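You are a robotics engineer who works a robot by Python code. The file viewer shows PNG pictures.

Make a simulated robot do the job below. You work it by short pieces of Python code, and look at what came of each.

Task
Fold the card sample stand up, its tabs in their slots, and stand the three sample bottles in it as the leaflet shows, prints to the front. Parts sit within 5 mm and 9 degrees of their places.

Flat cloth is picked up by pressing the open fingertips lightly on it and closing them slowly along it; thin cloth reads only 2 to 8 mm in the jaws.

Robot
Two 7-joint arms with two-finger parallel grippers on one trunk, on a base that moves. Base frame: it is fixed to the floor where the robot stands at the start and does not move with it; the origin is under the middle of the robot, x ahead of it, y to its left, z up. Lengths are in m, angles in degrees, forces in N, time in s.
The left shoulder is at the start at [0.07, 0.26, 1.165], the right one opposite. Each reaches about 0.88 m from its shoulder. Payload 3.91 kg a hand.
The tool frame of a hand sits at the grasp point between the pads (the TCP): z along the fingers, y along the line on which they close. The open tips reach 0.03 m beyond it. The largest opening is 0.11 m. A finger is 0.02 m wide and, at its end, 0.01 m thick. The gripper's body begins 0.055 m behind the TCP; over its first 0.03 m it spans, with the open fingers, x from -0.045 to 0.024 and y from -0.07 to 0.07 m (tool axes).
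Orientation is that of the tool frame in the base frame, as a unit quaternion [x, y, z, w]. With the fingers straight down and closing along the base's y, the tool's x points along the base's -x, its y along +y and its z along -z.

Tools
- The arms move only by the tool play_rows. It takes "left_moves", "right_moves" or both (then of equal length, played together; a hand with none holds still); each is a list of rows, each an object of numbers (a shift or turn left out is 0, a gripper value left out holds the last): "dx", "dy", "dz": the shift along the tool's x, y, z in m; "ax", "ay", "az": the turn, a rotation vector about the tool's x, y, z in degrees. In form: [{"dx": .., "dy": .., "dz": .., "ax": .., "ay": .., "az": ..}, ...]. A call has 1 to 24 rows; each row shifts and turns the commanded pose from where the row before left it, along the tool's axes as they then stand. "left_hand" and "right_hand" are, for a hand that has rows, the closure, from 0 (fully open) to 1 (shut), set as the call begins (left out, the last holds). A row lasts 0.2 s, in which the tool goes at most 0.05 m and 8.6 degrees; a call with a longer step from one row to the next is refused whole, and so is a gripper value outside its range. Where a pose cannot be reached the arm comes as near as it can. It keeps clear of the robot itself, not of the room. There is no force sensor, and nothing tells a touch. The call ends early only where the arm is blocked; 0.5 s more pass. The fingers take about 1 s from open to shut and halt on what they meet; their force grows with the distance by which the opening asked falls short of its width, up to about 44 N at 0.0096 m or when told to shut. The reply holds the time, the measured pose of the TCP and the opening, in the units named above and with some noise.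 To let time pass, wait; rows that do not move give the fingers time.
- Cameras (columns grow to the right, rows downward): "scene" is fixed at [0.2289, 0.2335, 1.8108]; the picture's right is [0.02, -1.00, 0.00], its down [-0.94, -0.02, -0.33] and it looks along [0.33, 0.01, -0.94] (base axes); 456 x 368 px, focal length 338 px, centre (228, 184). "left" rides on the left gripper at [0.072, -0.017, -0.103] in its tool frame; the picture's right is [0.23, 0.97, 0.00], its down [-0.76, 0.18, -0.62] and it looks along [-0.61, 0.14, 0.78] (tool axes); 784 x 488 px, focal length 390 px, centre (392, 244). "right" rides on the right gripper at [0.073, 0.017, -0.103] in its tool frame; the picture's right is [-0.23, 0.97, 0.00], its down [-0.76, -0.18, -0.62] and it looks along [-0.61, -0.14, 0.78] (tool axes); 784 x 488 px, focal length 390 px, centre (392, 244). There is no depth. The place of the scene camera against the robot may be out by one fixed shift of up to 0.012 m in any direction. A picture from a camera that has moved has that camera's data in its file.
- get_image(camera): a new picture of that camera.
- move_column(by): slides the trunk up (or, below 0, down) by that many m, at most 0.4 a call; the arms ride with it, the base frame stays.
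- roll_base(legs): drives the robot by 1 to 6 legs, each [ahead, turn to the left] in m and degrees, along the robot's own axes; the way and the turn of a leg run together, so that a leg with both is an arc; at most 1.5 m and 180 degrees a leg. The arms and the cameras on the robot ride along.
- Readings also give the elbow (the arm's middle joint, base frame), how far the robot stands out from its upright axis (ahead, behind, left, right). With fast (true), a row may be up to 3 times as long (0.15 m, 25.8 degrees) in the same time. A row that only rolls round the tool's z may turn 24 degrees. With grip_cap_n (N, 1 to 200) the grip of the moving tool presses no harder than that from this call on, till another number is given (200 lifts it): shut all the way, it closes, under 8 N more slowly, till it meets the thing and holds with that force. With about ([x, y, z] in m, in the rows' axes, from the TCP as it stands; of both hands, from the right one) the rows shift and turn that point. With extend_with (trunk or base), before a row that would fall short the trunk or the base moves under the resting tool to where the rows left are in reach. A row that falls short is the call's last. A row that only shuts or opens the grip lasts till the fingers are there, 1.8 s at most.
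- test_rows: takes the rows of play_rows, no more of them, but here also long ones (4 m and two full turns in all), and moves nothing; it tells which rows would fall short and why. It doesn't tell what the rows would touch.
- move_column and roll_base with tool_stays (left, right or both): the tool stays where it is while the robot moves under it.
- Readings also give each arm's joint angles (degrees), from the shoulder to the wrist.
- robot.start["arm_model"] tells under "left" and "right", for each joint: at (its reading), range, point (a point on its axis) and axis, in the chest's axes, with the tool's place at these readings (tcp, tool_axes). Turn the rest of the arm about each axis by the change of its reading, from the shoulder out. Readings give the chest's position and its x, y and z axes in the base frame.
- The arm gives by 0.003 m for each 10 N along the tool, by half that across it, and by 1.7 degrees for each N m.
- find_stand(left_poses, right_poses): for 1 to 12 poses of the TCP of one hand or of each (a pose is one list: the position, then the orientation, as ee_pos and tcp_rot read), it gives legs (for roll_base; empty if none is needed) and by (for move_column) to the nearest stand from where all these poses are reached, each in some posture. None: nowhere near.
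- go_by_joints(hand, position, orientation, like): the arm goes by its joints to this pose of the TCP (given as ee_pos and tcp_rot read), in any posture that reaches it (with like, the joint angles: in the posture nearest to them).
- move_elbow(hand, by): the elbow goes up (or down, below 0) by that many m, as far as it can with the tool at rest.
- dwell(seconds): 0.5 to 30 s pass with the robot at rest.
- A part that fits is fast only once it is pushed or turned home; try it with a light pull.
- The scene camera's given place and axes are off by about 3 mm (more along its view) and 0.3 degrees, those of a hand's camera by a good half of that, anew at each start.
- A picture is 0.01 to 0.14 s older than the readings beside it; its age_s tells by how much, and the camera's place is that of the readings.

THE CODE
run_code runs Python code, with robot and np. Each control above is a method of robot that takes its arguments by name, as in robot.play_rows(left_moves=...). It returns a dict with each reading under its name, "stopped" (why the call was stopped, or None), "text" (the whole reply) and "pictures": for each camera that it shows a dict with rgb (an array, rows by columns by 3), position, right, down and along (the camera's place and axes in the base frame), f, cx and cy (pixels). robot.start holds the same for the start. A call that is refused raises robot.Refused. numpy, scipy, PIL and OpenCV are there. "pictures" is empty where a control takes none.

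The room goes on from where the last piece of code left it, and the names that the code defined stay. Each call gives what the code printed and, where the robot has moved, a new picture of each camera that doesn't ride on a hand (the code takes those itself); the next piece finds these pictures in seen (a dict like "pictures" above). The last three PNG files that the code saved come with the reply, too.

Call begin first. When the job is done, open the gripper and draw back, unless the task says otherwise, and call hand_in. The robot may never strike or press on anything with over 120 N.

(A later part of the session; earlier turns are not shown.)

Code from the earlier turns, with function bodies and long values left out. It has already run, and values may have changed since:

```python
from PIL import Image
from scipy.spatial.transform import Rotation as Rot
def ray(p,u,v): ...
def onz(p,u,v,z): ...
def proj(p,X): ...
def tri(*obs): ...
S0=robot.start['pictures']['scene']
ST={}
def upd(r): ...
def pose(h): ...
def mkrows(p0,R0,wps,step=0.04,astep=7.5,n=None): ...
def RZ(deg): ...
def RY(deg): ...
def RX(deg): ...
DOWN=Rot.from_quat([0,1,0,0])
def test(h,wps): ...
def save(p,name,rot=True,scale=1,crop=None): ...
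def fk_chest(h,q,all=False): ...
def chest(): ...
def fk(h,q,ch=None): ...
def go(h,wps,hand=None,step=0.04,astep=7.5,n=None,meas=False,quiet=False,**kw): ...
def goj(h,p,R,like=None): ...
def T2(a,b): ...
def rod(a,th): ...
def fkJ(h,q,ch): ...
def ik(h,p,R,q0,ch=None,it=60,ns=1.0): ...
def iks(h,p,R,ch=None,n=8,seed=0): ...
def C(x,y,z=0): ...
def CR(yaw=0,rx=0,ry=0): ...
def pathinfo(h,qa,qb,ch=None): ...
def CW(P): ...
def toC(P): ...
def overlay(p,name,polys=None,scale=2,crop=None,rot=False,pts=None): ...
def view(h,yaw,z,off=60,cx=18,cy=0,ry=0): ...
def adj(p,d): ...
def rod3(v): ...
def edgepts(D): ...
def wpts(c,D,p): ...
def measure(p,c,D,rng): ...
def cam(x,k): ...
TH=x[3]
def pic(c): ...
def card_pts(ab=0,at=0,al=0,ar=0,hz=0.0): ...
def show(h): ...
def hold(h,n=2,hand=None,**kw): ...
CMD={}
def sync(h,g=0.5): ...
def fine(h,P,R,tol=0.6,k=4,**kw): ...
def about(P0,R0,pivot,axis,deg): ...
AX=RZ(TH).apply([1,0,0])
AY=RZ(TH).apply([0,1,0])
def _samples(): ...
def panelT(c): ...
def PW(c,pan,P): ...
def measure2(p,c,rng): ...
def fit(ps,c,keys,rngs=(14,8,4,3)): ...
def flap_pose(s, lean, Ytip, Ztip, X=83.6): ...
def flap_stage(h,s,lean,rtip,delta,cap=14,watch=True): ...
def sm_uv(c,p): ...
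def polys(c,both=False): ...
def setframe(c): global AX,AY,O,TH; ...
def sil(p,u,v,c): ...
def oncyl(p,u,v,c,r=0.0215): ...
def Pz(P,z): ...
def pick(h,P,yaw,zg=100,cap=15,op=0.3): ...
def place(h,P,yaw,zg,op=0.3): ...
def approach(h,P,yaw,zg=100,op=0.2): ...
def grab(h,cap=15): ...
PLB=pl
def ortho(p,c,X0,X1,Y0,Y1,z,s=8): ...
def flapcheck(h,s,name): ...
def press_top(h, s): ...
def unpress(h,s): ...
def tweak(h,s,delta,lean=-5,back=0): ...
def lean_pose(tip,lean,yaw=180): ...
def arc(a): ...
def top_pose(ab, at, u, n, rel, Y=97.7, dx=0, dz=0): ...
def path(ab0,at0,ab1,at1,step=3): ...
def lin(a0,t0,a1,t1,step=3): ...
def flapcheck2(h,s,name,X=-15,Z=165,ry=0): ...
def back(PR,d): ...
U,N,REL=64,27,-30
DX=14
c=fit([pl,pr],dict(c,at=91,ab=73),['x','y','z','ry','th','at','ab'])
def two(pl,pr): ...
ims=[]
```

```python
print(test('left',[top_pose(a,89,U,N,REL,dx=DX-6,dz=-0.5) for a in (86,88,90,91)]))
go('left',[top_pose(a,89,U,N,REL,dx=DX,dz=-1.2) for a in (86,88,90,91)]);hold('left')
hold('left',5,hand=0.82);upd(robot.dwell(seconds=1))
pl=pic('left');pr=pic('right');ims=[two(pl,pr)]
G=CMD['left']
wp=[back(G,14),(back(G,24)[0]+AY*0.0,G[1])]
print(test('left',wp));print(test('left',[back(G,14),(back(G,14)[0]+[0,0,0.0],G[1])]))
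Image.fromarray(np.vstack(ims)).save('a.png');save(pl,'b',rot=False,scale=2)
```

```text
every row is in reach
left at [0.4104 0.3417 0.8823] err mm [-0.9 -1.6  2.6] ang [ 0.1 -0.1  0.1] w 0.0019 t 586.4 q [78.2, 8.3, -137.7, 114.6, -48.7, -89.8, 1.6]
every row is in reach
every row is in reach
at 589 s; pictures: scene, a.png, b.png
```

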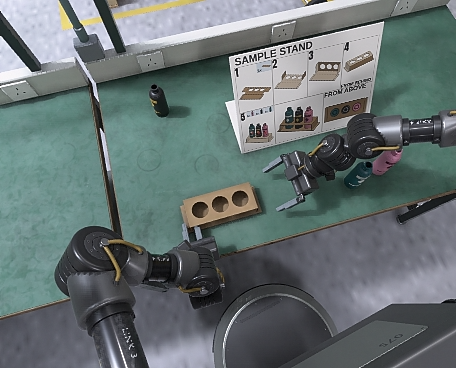

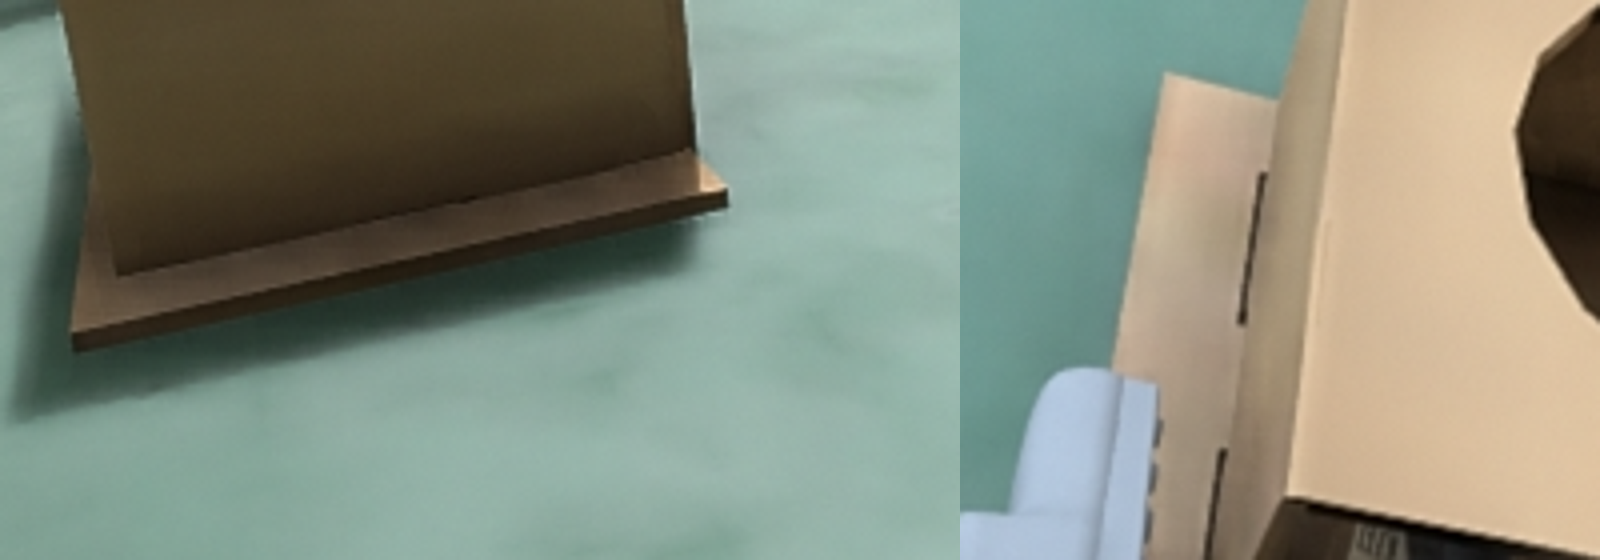

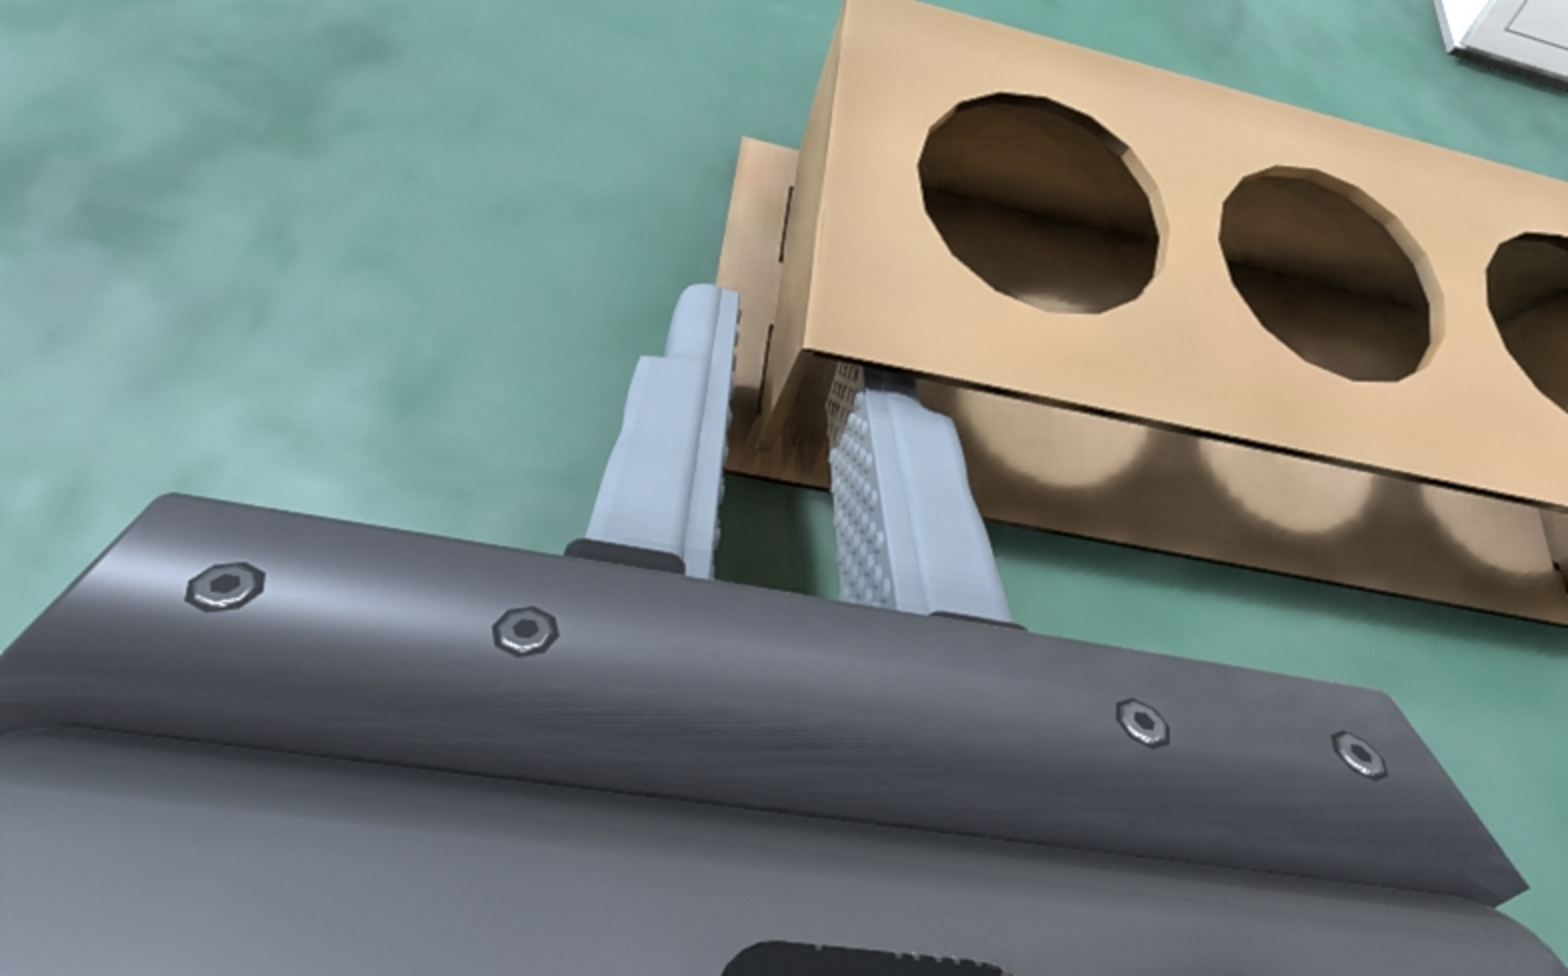

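```python
sync('left',0.6);G=CMD['left']
tip=toC(G[0]+G[1].apply([0,0,.03]));print(tip)
wp=[back(G,14),back(G,24),lean_pose((tip[0]-30,tip[1],tip[2]+15),53),lean_pose((tip[0]-36,tip[1],tip[2]+22),42),lean_pose((tip[0]-36,tip[1],tip[2]+60),25),lean_pose((tip[0]-10,tip[1]+20,tip[2]+110),0)]
t=test('left',wp);print(t)
if 'every row' in t:
    go('left',wp[:4],step=0.007,astep=4);go('left',wp[4:],hand=0.0);sync('left',0.6)
    go('left',(C(30,40,150),CR(180)));sync('left',0.5);hold('left')
    pl=pic('left');pr=pic('right')
    CS=fit([pl,pr],dict(c,at=91,ab=89,ry=0,z=852),['x','y','th']);setframe(CS)
    overlay(pl,'a',polys(CS,True));overlay(pr,'b',polys(CS,True),rot=True)
```

```text
[-50.3886  97.7308  14.7948]
left hand would fall short: row 6 (row 6: joint 6 at its end (1 is at the shoulder); short by 0.06 m and 22.0 degrees; another posture of the arm reaches the last pose; with extend_with the robot looks for a place from which the rows are in reach)
at 589 s; pictures: scene
```

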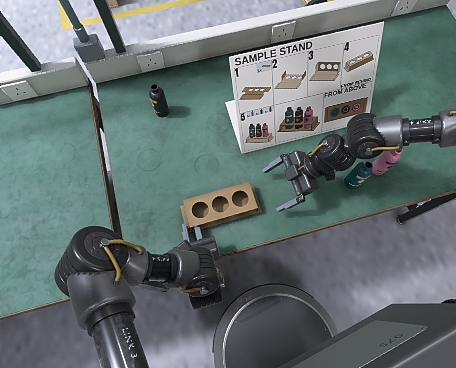

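```python
for w in wp[:4]:
    go('left',[w],step=0.007,astep=4)
print(toC(ST['left_elbow']))
print(test('left',wp[4:]))
```

```text
left at [0.4006 0.3405 0.8892] err mm [0.6 0.8 1.3] ang [-0.   0.1 -0.1] w 0.02 t 590.3 q [76.4, 13.4, -132.0, 118.8, -48.1, -92.3, -6.0]
left at [0.39   0.3387 0.8944] err mm [-1.8  1.6  1.5] ang [-0.   0.1  0. ] w 0.02 t 591.1 q [74.7, 16.0, -129.2, 121.2, -47.3, -94.3, -10.2]
left at [0.3838 0.3363 0.8989] err mm [-1.1  1.3 -0.1] ang [-0.3  0.5  0. ] w 0.02 t 592.2 q [68.8, 25.3, -115.1, 124.5, -42.8, -87.2, -29.8]
left at [0.3825 0.3341 0.9115] err mm [-0.4 -0.2  1.2] ang [-0.1  0.4 -0.3] w 0.02 t 593.6 q [16.2, 25.4, -47.8, 127.0, -16.4, -86.8, -118.6]
[-416.2778  329.7815  107.3   ]
left hand would fall short: row 2 (row 2: joint 6 at its end (1 is at the shoulder); short by 0.062 m and 23.0 degrees; another posture of the arm reaches the last pose; with extend_with the robot looks for a place from which the rows are in reach)
at 594 s; pictures: scene
```

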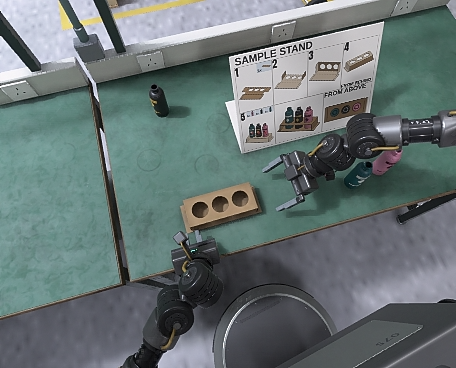

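```python
w=lean_pose((tip[0]-36,tip[1]+40,140),40)
w0=lean_pose((tip[0]-36,tip[1],80),42)
t=test('left',[w0,w]);print(t)
go('left',[w0,w],step=0.02)
P=C(-30,190,190);q,e,m,_=ik('left',P,CR(180),[110,20,-120,95,-64,18,-25]);print(q,e,m)
print([ (np.round(toC(fkJ('left',np.array(ST['left_joint angles'])*(1-s)+q*s,chest())[0]))).tolist() for s in np.linspace(0,1,8)])
```

```text
every row is in reach
left at [0.3702 0.3727 1.0153] err mm [-1.4  0.   1.1] ang [ 0.1  0.2 -0.2] w 0.02 t 595.5 q [13.5, 11.0, -28.0, 138.6, 7.4, -107.8, -164.9]
[ 107.3768   23.6673 -116.6468   97.6809  -68.6319   13.1887  -26.8753] 2.482534153247273e-16 15.368147451418338
[[-106.0, 138.0, 165.0], [-36.0, 59.0, 234.0], [-13.0, -32.0, 275.0], [-21.0, -100.0, 267.0], [-32.0, -111.0, 219.0], [-32.0, -54.0, 167.0], [-24.0, 59.0, 151.0], [-30.0, 190.0, 190.0]]
at 596 s; pictures: scene
```

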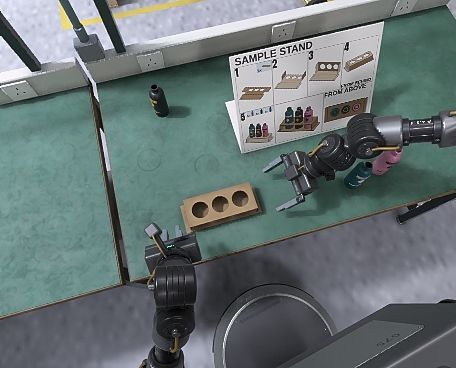

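```python
go('right',[flap_pose(-1,-25,170,110,X=-30),(C(-30,-290,230),CR(100))]);sync('right',0.5)
r=upd(robot.move_elbow(hand='left',by=0.35));print(r['text'])
```

```text
right at [ 0.5705 -0.0117  1.084 ] err mm [-2.7  0.3  2.8] ang [-0.3  0.  -0.3] w 0.1094 t 597.7 q [116.1, 38.8, -116.4, 120.0, -71.9, 12.8, 78.3]
t: 600.1
left_ee_pos: [0.3702, 0.3726, 1.0148]
left_tcp_rot: [0.929, 0.142, 0.336, -0.053]
left_gripper_width: 0.02
left_joint angles: [74.6, 30.6, -123.4, 140.2, 83.2, -101.4, -150.0]
left_elbow: [0.1852, 0.5795, 1.1831]
left hand out of reach, approached as far as the arm can: row 1
right_ee_pos: [0.5705, -0.0118, 1.0837]
right_tcp_rot: [0.854, -0.52, 0.001, 0.002]
right_gripper_width: 0.1094
right_joint angles: [115.9, 38.7, -116.5, 120.0, -71.8, 12.7, 78.3]
right_elbow: [0.571, -0.2404, 1.4126]
trunk travel left (down, up): [-0.798, 0.142]
robot x, y, heading: [0.035, 0.0142, 27.3]
stands out: [0.532, 0.284, 0.508, 0.553]
chest position: [0.0369, 0.0179, 1.2888]
chest axes: [[0.8888, 0.4583, -0.0002], [-0.4583, 0.8888, 0.0004], [0.0004, -0.0003, 1.0]]
at 600 s; pictures: scene
```

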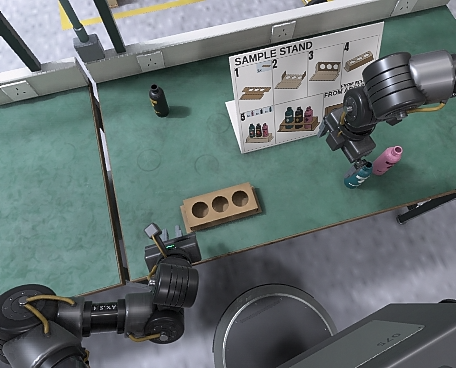

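```python
qa=np.array(ST['left_joint angles'])
P=C(-30,200,230);qb,e,m,_=ik('left',P,CR(180),[110,20,-120,95,-64,18,-25]);print(qb,e,m)
for s in np.linspace(0,1,9):
    Pq,Rm,pts,_=fkJ('left',qa*(1-s)+qb*s,chest());print(round(s,2),np.round(toC(Pq)),'cam',np.round(toC(Pq+Rm@[.09,-.017,-.103])),'wrist',np.round(toC(pts[5])))
```

```text
[ 112.7883   24.6476 -117.8363   98.3424  -69.3143   17.8581  -27.76  ] 5.661048867003676e-16 14.685720747342955
0.0 [-106.  137.  165.] cam [-103.  154.  302.] wrist [-228.  137.  311.]
0.12 [-45. 102. 215.] cam [-86. 121. 345.] wrist [-208.  115.  311.]
0.25 [-11.  56. 249.] cam [-75.  86. 367.] wrist [-185.  102.  309.]
0.38 [  5.  15. 255.] cam [-57.  58. 371.] wrist [-158.   98.  306.]
0.5 [ 11.  -3. 236.] cam [-31.  42. 360.] wrist [-128.  105.  308.]
0.62 [ 15.  14. 207.] cam [  4.  47. 341.] wrist [-96. 120. 319.]
0.75 [ 13.  64. 188.] cam [ 40.  79. 322.] wrist [-67. 144. 341.]
0.88 [  0. 133. 194.] cam [ 63. 139. 316.] wrist [-44. 171. 375.]
1.0 [-30. 200. 230.] cam [ 60. 217. 333.] wrist [-30. 200. 420.]
at 600 s; pictures: none, as the robot has not moved
```

```python
try:
    goj('left',P,CR(180),like=qb)
except robot.Refused as e:
    print(e)
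    for s in (0.33,0.66,1.0):
        q=qa*(1-s)+qb*s;Pq,Rm,_,_=fkJ('left',q,chest());goj('left',Pq,Rot.from_matrix(Rm),like=q)
go('left',(C(30,20,160),CR(180)),hand=0.0);sync('left',0.5);upd(robot.dwell(seconds=.5))
pl=pic('left');pr=pic('right')
CS=fit([pl,pr],dict(c,at=91,ab=89,ry=0,z=852),['x','y','th']);setframe(CS)
overlay(pl,'a',polys(CS,True))
```

```text
left at [0.4256 0.455  1.082 ] err [0.8 0.  0.8] q [112.3, 24.7, -116.8, 97.9, -70.3, 17.7, -27.9] None
left at [0.5385 0.3016 1.0112] err mm [2. 0. 0.] ang [-0.  -0.  -0.1] w 0.11 t 605.8 q [100.8, -3.6, -115.7, 70.5, -68.3, 18.8, -24.5]
fit {'x': 526.3, 'y': 277.6, 'th': 17.8} rms 0.75 n per panel [28  2 38  0  7]
at 606 s; pictures: scene, a.png
```

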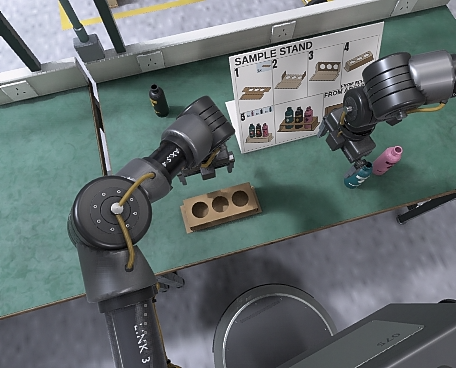

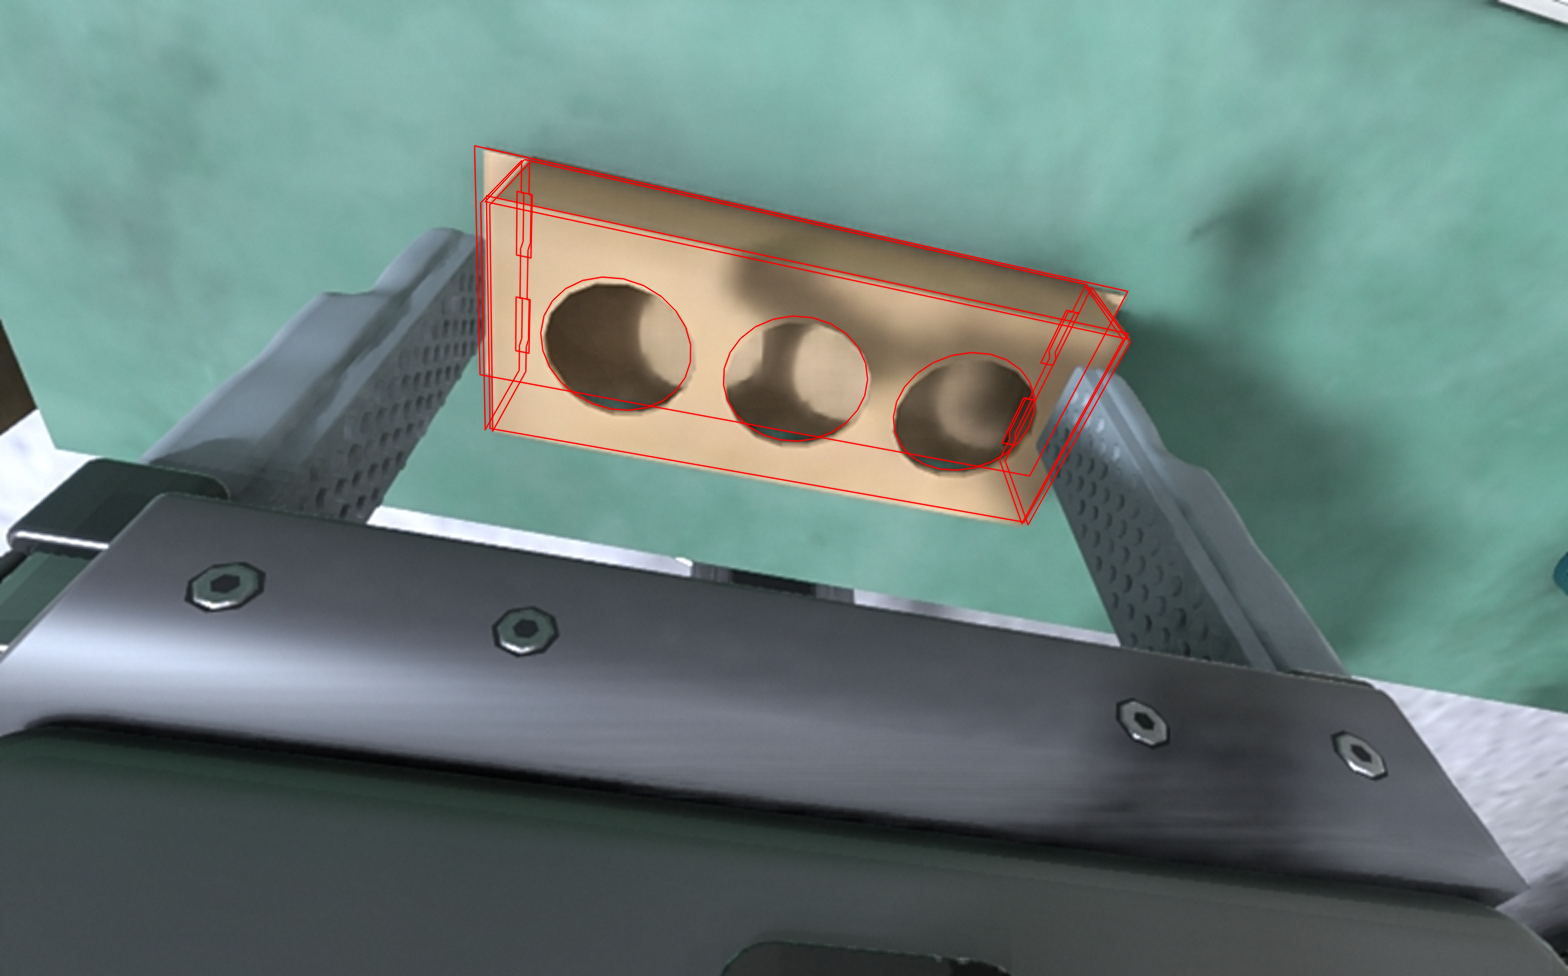

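```python
def press_end(h,s):
    y=CR(270 if s>0 else 90)
    go(h,(C(-41,s*90,120),y),hand=0.72);sync(h,0.6)
    go(h,(C(-41,s*90,84),y),step=0.015);sync(h,0.6)
    for z in (77,74,72,70.5):
        go(h,(C(-41,s*90,z),y),step=0.003,quiet=True);hold(h,1);print(z,end=' ');show(h)
    upd(robot.dwell(seconds=1))
    go(h,(C(-41,s*95,130),y),step=0.02)
go('left',(C(-20,70,150),CR(240)))
press_end('left',1)
go('left',[flap_pose(1,-25,160,90,X=-42),flap_pose(1,-42,150,36,X=-42)],hand=0.0);sync('left',.5)
go('right',(C(-41,-120,160),CR(90)))
press_end('right',-1)
go('right',[flap_pose(-1,-25,160,90,X=-42),flap_pose(-1,-42,150,36,X=-42)],hand=0.0);sync('right',.5);hold('right')
pl=pic('left');pr=pic('right')
save(pl,'a',crop=(250,50,550,270),scale=4);save(pr,'b',crop=(240,50,540,270),scale=4)
```

```text
left at [0.4854 0.338  0.9999] err mm [-0.4 -0.1 -1.3] ang [ 0.1 -0.2 -0.4] w 0.11 t 608.5 q [99.4, 7.8, -111.2, 86.8, -70.5, 10.2, 39.2]
left at [0.4583 0.351  0.971 ] err mm [-1.4  0.3 -0.2] ang [ 0.2 -0.1 -0. ] w 0.0748 t 610.1 q [97.0, 11.7, -112.1, 92.9, -69.0, 5.5, 71.4]
left at [0.4564 0.3493 0.9338] err mm [-3.3 -1.4 -1.4] ang [ 0.1  0.1 -0.4] w 0.0398 t 611.5 q [93.1, 11.0, -113.5, 90.5, -67.1, 2.9, 69.6]
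77 left card mm [-40.   90.1  77. ] tip [-40.   90.1  47. ] w 0.0307
74 left card mm [-40.6  89.6  74.1] tip [-40.6  89.6  44.1] w 0.0307
72 left card mm [-40.7  88.2  73.2] tip [-40.6  88.3  43.2] w 0.0308
70.5 left card mm [-40.8  88.3  73.1] tip [-40.6  88.3  43.1] w 0.0308
left at [0.4584 0.355  0.9817] err mm [ 0.3 -0.4  0.5] ang [ 0.2 -0.1  0.1] w 0.0307 t 617.8 q [98.0, 12.2, -111.5, 92.6, -69.9, 6.9, 70.9]
left at [0.4356 0.4237 0.9081] err mm [ 1.4 -2.9 -1.4] ang [-0.1  0.  -0.1] w 0.1096 t 620.3 q [78.0, 38.3, -104.0, 83.4, -41.8, 26.9, 40.4]
right at [0.5236 0.1494 1.0086] err mm [-0.4 -1.4 -2.6] ang [0.2 0.  0.1] w 0.1094 t 622.5 q [103.6, 13.6, -113.2, 104.3, -67.4, 7.9, 98.9]
right at [0.5154 0.1795 0.9718] err mm [0.6 0.2 0.6] ang [-0.1 -0.2  0.1] w 0.0916 t 624.0 q [98.8, 8.2, -114.4, 97.3, -66.2, 5.6, 97.8]
right at [0.5153 0.1782 0.9334] err mm [ 0.5 -1.1 -1.8] ang [-0.  -0.   0.1] w 0.0614 t 626.1 q [94.9, 7.5, -116.9, 94.9, -63.4, 2.7, 96.2]
77 right card mm [-39.2 -88.9  75.9] tip [-39.2 -88.9  45.9] w 0.0312
74 right card mm [-40.8 -87.7  74.8] tip [-40.7 -87.6  44.8] w 0.0314
72 right card mm [-40.8 -87.8  74.7] tip [-40.7 -87.8  44.7] w 0.0317
70.5 right card mm [-40.9 -87.7  74.7] tip [-40.7 -87.7  44.7] w 0.0317
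right at [0.5176 0.1757 0.9789] err mm [ 1.3  1.1 -2.3] ang [-0.1  0.1 -0. ] w 0.0317 t 632.4 q [100.6, 9.0, -114.6, 98.8, -65.8, 6.9, 98.4]
right at [0.5358 0.1036 0.9089] err mm [-2.6  0.8 -0.6] ang [ 0.3  0.1 -0.1] w 0.11 t 634.2 q [78.0, 45.8, -110.1, 107.9, -25.7, 0.8, 63.8]
at 635 s; pictures: scene, a.png, b.png
```

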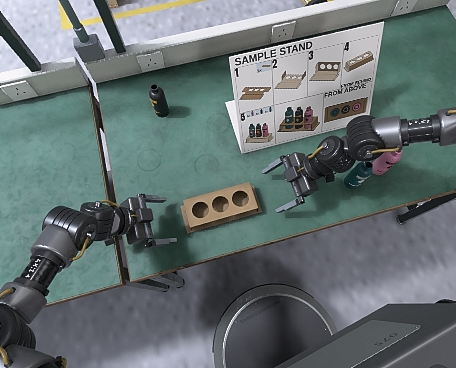

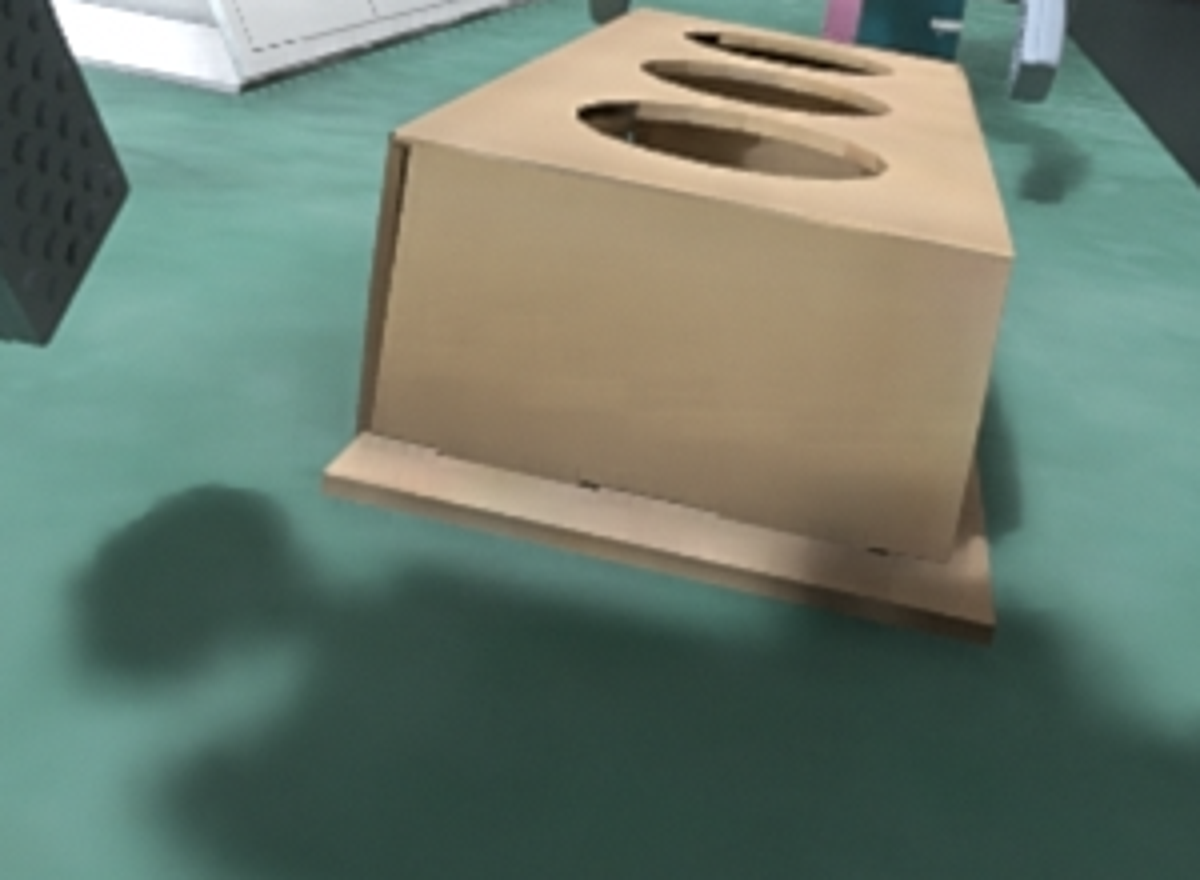

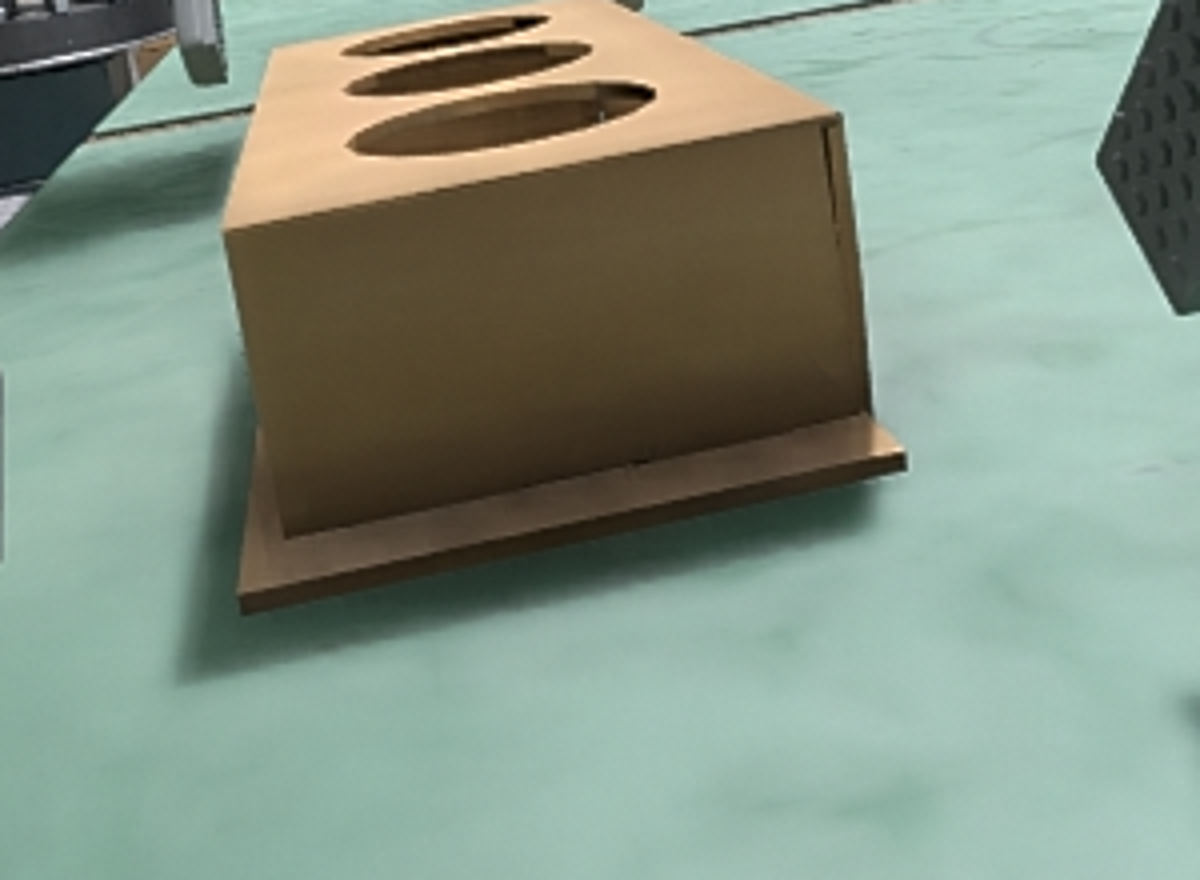

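```python
go('right',[flap_pose(-1,-25,170,110,X=-30),(C(-30,-290,230),CR(100))]);sync('right',0.5)
go('left',[flap_pose(1,-20,160,100,X=-30),(C(20,60,140),CR(230)),(C(32,0,130),CR(180))],hand=0.2);sync('left',0.5)
go('left',(C(26,0,46),CR(180)),step=0.015);sync('left',0.5)
go('left',(C(-2,0,46),CR(180)),step=0.003)
go('left',[(C(12,0,48),CR(180)),(C(15,0,140),CR(180))],step=0.015);sync('left',0.5);hold('left')
pl=pic('left');c=dict(CS);c['x']-=15*AX[0];c['y']-=15*AX[1]
CS=fit([pl],c,['x','y','th']);setframe(CS);overlay(pl,'a',polys(CS,True))
print(toC(onz(S0,462/3,261/3,0.979)))
go('left',[(C(60,130,200),CR(230)),(C(110,150,190),RZ(TH+325)*RY(-20)*DOWN)],hand=0.0);sync('left',0.5);upd(robot.dwell(seconds=.5))
K1=pic('left');save(K1,'b',rot=False,scale=2)
```

```text
right at [ 0.5845 -0.0066  1.0793] err mm [-2.   1.1 -1.9] ang [ 0.1  0.2 -0.3] w 0.11 t 637.0 q [116.3, 38.1, -117.1, 116.5, -71.7, 13.9, 75.3]
left at [0.5558 0.2891 0.9825] err mm [-0.9  1.7  1.3] ang [0.1 0.  0.1] w 0.0873 t 641.3 q [101.8, -9.3, -126.4, 65.8, -58.5, 25.7, -20.7]
left at [0.5518 0.2865 0.8981] err mm [0.8 1.  0.9] ang [0.1 0.  0.1] w 0.0873 t 643.0 q [90.3, -10.4, -125.3, 58.2, -59.0, 18.0, -25.7]
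left at [0.525  0.2779 0.896 ] err mm [ 0.6  1.  -1.2] ang [0.1 0.  0.1] w 0.0873 t 645.3 q [90.9, -6.9, -122.4, 68.8, -59.5, 12.0, -20.6]
left at [0.5376 0.2822 0.9914] err mm [-2.9  0.   0.2] ang [0.1 0.  0.1] w 0.0873 t 647.3 q [100.4, -5.8, -117.7, 70.8, -65.8, 19.0, -21.1]
fit {'x': 513.7, 'y': 273.1, 'th': 18.0} rms 0.48 n per panel [18  1 34  1  0]
[342.0304  87.8153 127.8   ]
left at [0.5711 0.4495 1.0391] err mm [-0.8 -0.3 -2.1] ang [-0.3 -0.1  0. ] w 0.1098 t 652.4 q [93.0, 20.2, -94.3, 71.1, -67.7, 1.4, 97.4]
at 653 s; pictures: scene, a.png, b.png
```

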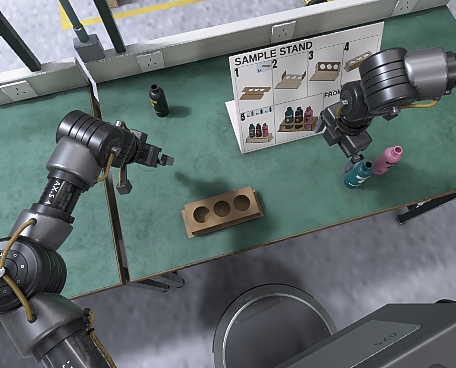

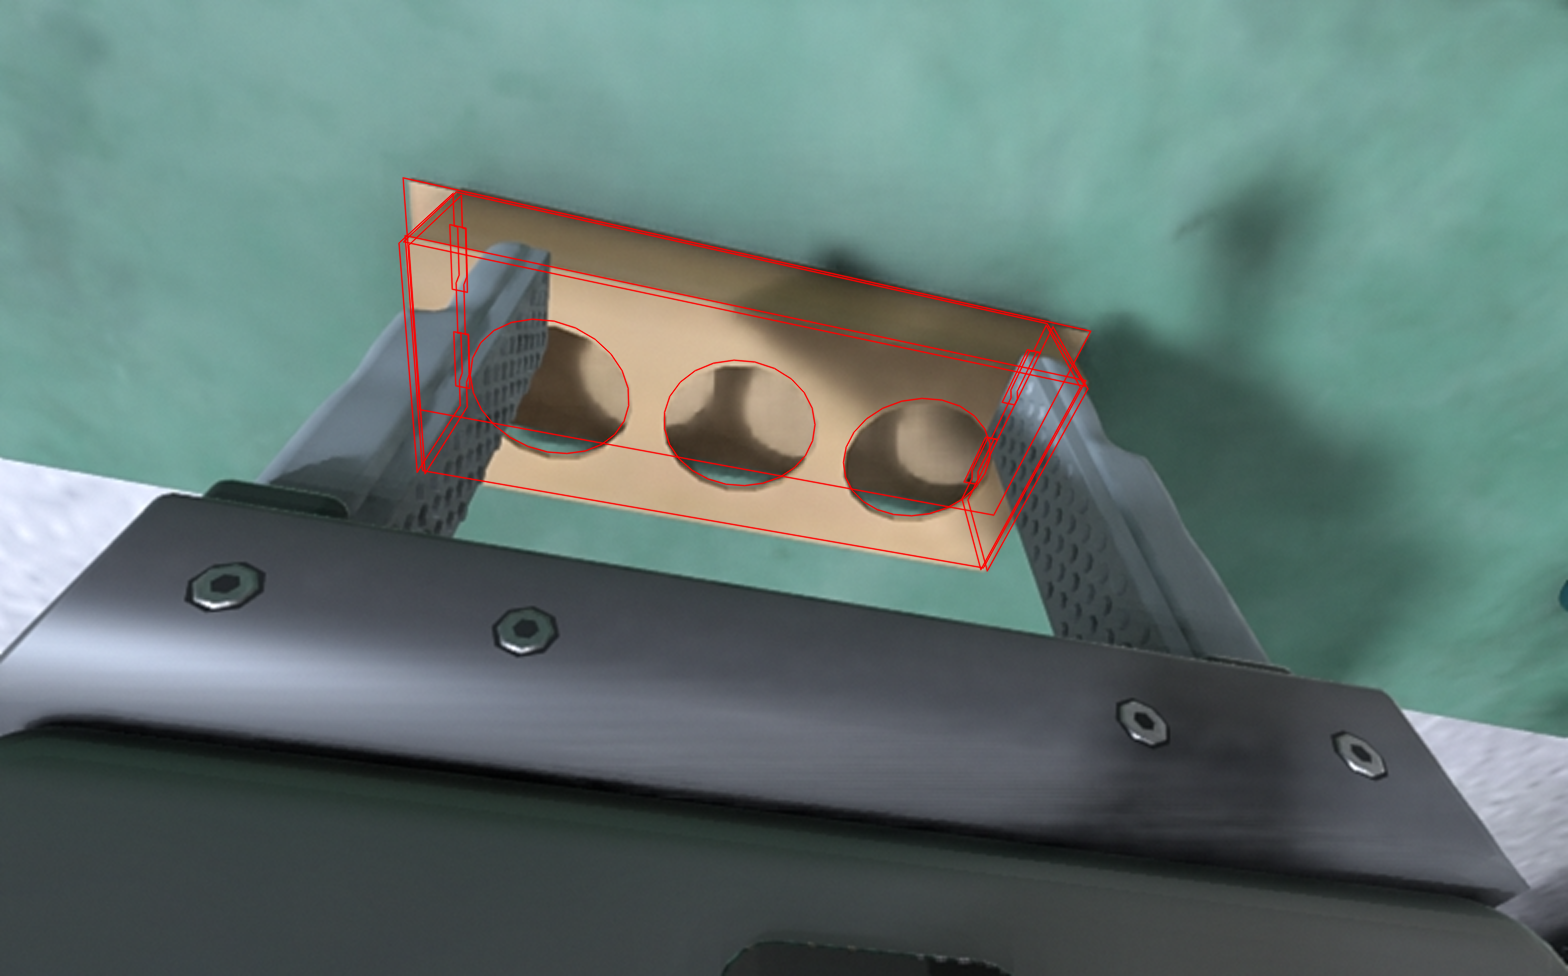

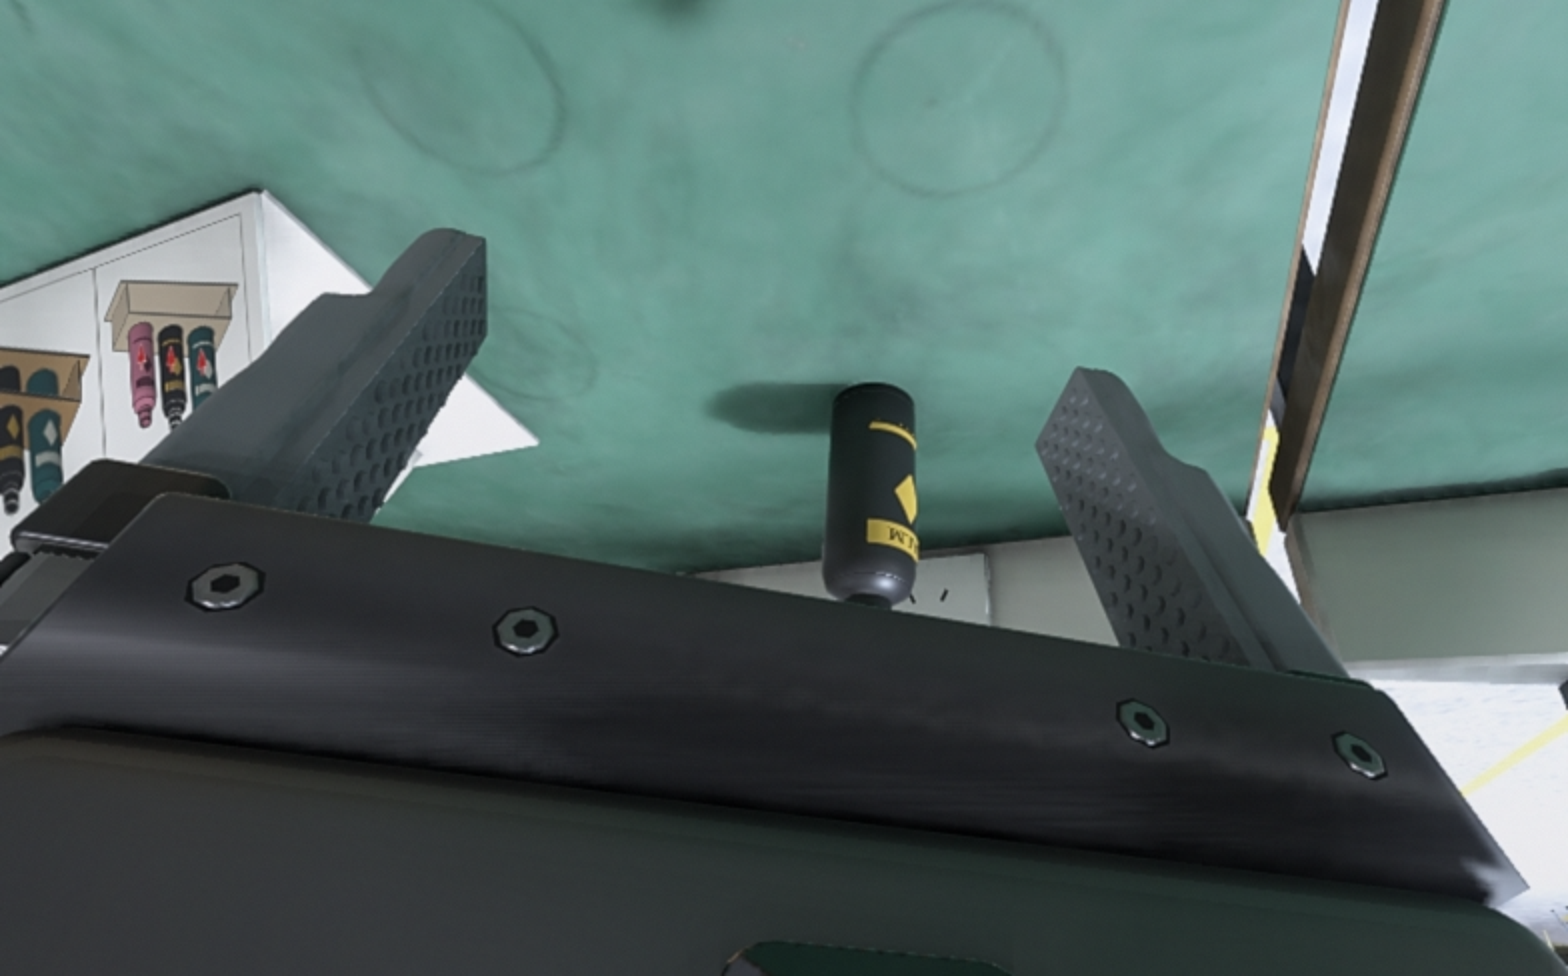

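```python
black,e=tri((PLB,(1568-70)/2,(976-363)/2),(S0,462/3,261/3));print(toC(black),e,toC(onz(PLB,(1568-70)/2,(976-363)/2,0.9785)))
print([sil(K1,u/2,v/2,black) for u,v in((832,420),(915,420),(823,560),(917,560))])
bx=toC(black)
print('diamond',oncyl(K1,911/2,476/2,black,.0225),oncyl(K1,911/2,525/2,black,.0225))
c0,A0=chest()
for dxc,dh in ((0,0),(0.06,0),(0.06,-10),(0.10,-10)):
  for dzc in (0,-0.12):
    ch=(c0+[0,0,dzc]+A0[:,0]*dxc,RZ(dh).as_matrix()@A0)
    for lean in (45,60,72):
        R=Rot.from_rotvec(-AY*np.radians(lean))*CR(180)
        q,e,m,pts=ik('left',C(bx[0],bx[1],80),R,[90,0,-115,40,-60,-20,-30],ch,it=40,ns=.3)
        print(dxc,dh,dzc,lean,np.round(q),round(e,3),round(m),np.round(toC(pts[3])))
```

```text
[339.9815  87.532  130.2693] [0.0002, 0.0002] [348.3615  82.9604 127.3   ]
[np.float64(-0.021421935763794937), np.float64(0.023241720518010375), np.float64(-0.02155605536659325), np.float64(0.023728918590962066)]
diamond (np.float64(95.98909968063143), np.float64(44.16958395516435)) (np.float64(96.55690261138706), np.float64(72.45758066235186))
0 0 0 45 [  76.  -18. -147.    2.   -9.   27.   -6.] 0.182 0 [-133.  134.  364.]
0 0 0 60 [  74.   -7. -109.   22.  -12.  -15.  -69.] 0.044 16 [-155.  103.  301.]
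0 0 0 72 [  66.  -14. -125.    2.    1.  -10.  -58.] 0.044 0 [-150.  159.  296.]
0 0 -0.12 45 [  88.  -19. -147.    5.  -10.   36.   -5.] 0.192 0 [-127.  133.  315.]
0 0 -0.12 60 [  88.  -12. -147.   23.  -16.    1.  -27.] 0.016 0 [-141.  101.  228.]
0 0 -0.12 72 [  77.  -12. -103.   10.   -6.  -12.  -77.] 0.001 8 [-139.  125.  220.]
0.06 0 0 45 [  80.  -14. -147.   19.  -19.   12.  -21.] 0.07 0 [-94. 100. 313.]
0.06 0 0 60 [  72.   -4. -106.   31.  -12.  -23.  -72.] 0.0 19 [-87. 187. 307.]
0.06 0 0 72 [  68.   -3. -112.   32.    6.  -28.  -74.] 0.0 20 [-97. 192. 280.]
0.06 0 -0.12 45 [  88.   -7. -101.   27.  -43.  -11.  -65.] 0.0 16 [-67. 169. 294.]
0.06 0 -0.12 60 [  85.    4. -103.   51.  -26.  -30.  -64.] 0.0 27 [-72. 237. 273.]
0.06 0 -0.12 72 [  83.    6. -109.   56.   -7.  -38.  -68.] 0.0 29 [-77. 253. 254.]
0.06 -10 0 45 [  78.   12. -102.   46.  -33.  -23.  -62.] 0.0 35 [-32. 218. 347.]
0.06 -10 0 60 [  75.   16. -108.   56.  -12.  -36.  -65.] 0.0 39 [-42. 248. 326.]
0.06 -10 0 72 [  72.   16. -116.   56.    9.  -42.  -70.] 0.0 31 [-49. 247. 304.]
0.06 -10 -0.12 45 [  90.   15. -100.   56.  -47.  -23.  -54.] 0.0 37 [-26. 240. 307.]
0.06 -10 -0.12 60 [  87.   21. -104.   69.  -29.  -39.  -57.] 0.0 43 [-35. 277. 286.]
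0.06 -10 -0.12 72 [  85.   22. -112.   73.   -7.  -48.  -65.] 0.0 35 [-39. 287. 270.]
0.1 -10 0 45 [  79.   17. -102.   62.  -36.  -32.  -55.] 0.0 40 [  3. 260. 353.]
0.1 -10 0 60 [  76.   21. -110.   70.  -12.  -45.  -62.] 0.0 37 [ -7. 281. 333.]
0.1 -10 0 72 [  75.   19. -121.   69.   11.  -51.  -69.] 0.0 26 [-10. 275. 319.]
0.1 -10 -0.12 45 [  91.   20. -100.   70.  -51.  -30.  -46.] 0.0 33 [  8. 273. 314.]
0.1 -10 -0.12 60 [  88.   24. -104.   80.  -33.  -46.  -51.] 0.0 43 [ -1. 303. 291.]
0.1 -10 -0.12 72 [  87.   25. -114.   84.   -8.  -55.  -61.] 0.0 33 [ -4. 309. 281.]
at 653 s; pictures: none, as the robot has not moved
```

```python
go('left',[(C(40,190,200),CR(260)),(C(20,200,200),CR(180))])
r=upd(robot.roll_base(legs=[[0.06,0],[0,-10]]));CMD={};print(r['stopped'],ST['robot x, y, heading'],toC(ST['left_ee_pos']),toC(ST['right_ee_pos']))
RK=Rot.from_rotvec(-AY*np.radians(50))*CR(180)
GK=(C(bx[0]+2,bx[1],78),RK)
wp=[(C(180,110,190),Rot.from_rotvec(-AY*np.radians(30))*CR(180)),back(GK,90)]
print(test('left',wp+[GK]))
go('left',wp);sync('left',0.7);upd(robot.dwell(seconds=.5))
K2=pic('left');save(K2,'a',rot=False,scale=2)
```

```text
left at [0.4725 0.4709 1.0508] err mm [ 1.6  1.4 -0.4] ang [-0.   0.2 -0.3] w 0.1098 t 657.5 q [111.8, 16.8, -127.9, 84.5, -60.8, 23.7, -32.7]
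None [0.0856, 0.0447, 17.2] [122.5926 112.0979 199.4   ] [  -1.5515 -364.2579  228.1   ]
every row is in reach
left at [0.747  0.4405 0.9842] err mm [ 0.7 -0.2 -2.9] ang [0.2 0.1 0.3] w 0.1098 t 661.8 q [93.8, 17.5, -124.6, 78.3, -33.6, -34.3, -32.2]
at 662 s; pictures: scene, a.png
```

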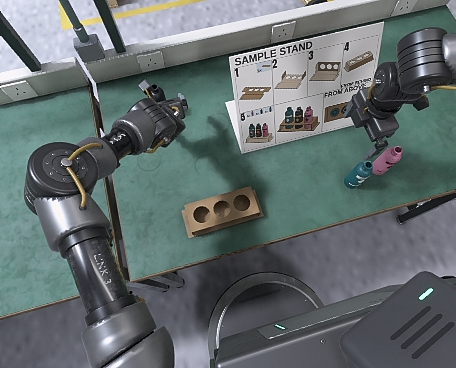

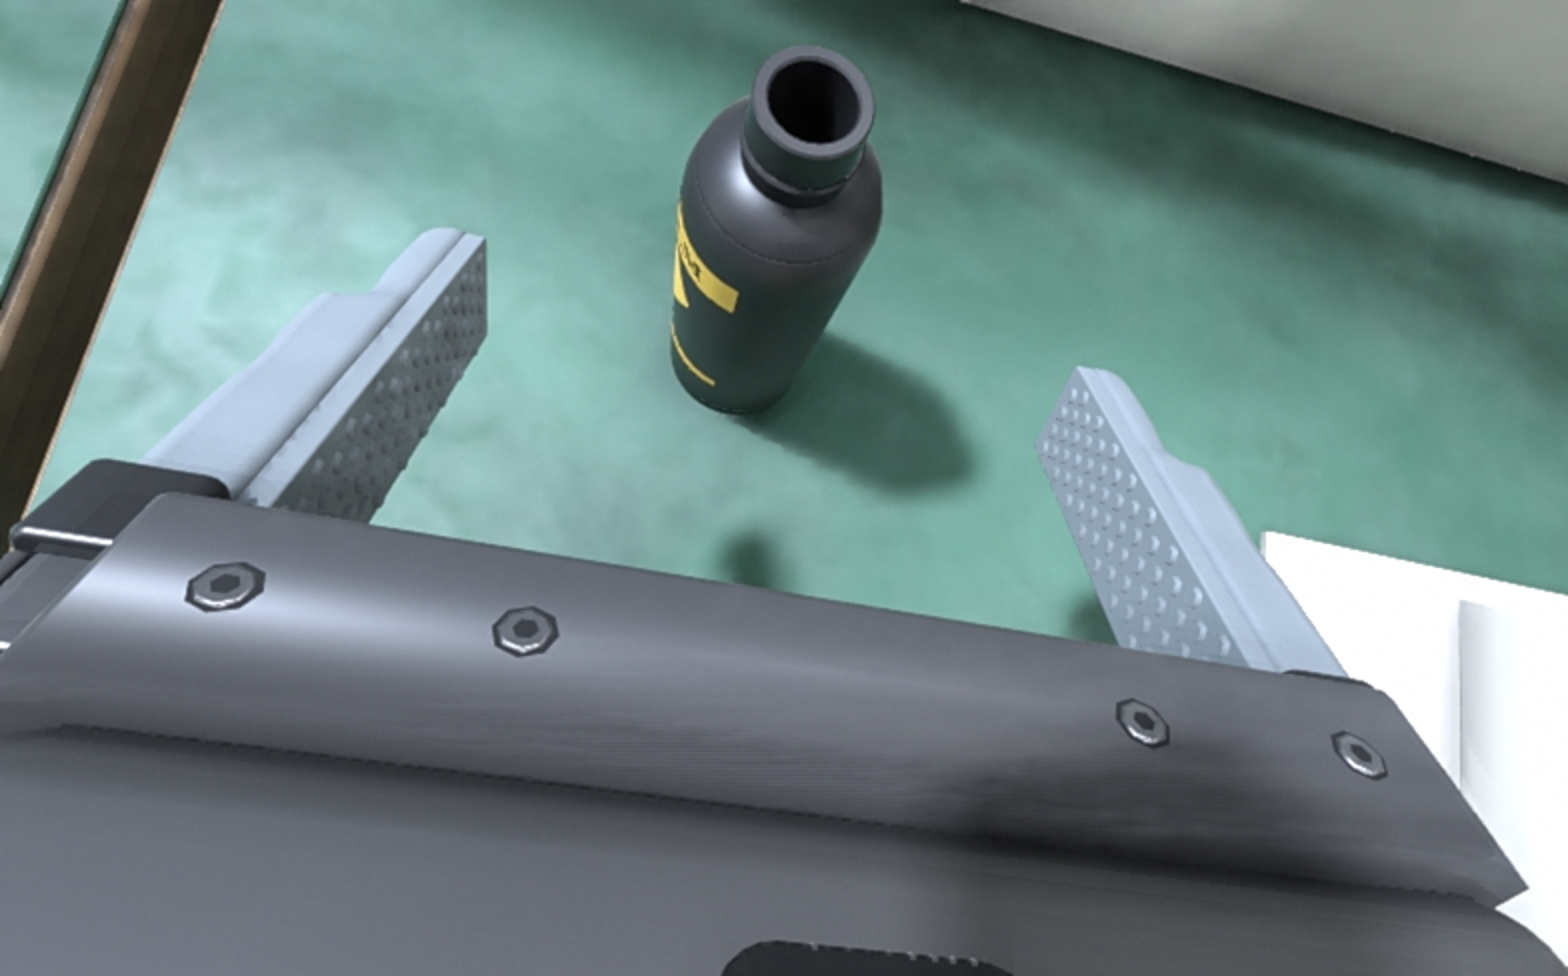

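```python
b2=onz(K2,814/2,100/2,0.979);print(toC(b2),np.linalg.norm(onz(K2,753/2,97/2,.979)-onz(K2,875/2,105/2,.979)))
X,e=tri((K2,814/2,100/2),(PLB,(1568-70)/2,(976-363)/2),(S0,462/3,261/3));print(toC(X),e)
bx=toC(X)
GK=(C(bx[0],bx[1],78),RK)
go('left',[back(GK,45)],step=0.015,hand=0.15);sync('left',0.5);p1=pic('left')
go('left',[GK],step=0.012);sync('left',0.5);fine('left',*GK,tol=1.0)
p2=pic('left');Image.fromarray(np.hstack([p1['rgb'],p2['rgb']])).save('a.png')
```

```text
[342.5634  86.8171 127.8   ] 0.023498650316469066
[340.3347  87.318  130.1908] [0.0004, 0.0002, 0.0004]
left at [0.7754 0.4496 0.9596] err mm [-2.2 -1.1  1.5] ang [ 0.1  0.1 -0. ] w 0.0935 t 663.5 q [89.7, 14.4, -125.7, 67.0, -28.2, -29.0, -37.2]
left at [0.81   0.4606 0.9289] err mm [-0.3 -0.7 -0.3] ang [0.2 0.1 0. ] w 0.0935 t 664.9 q [84.2, 9.5, -124.7, 50.3, -24.7, -21.0, -43.2]
left card mm [340.   87.   78.4] tip [362.9  86.9  59. ] w 0.0935
at 666 s; pictures: scene, a.png
```

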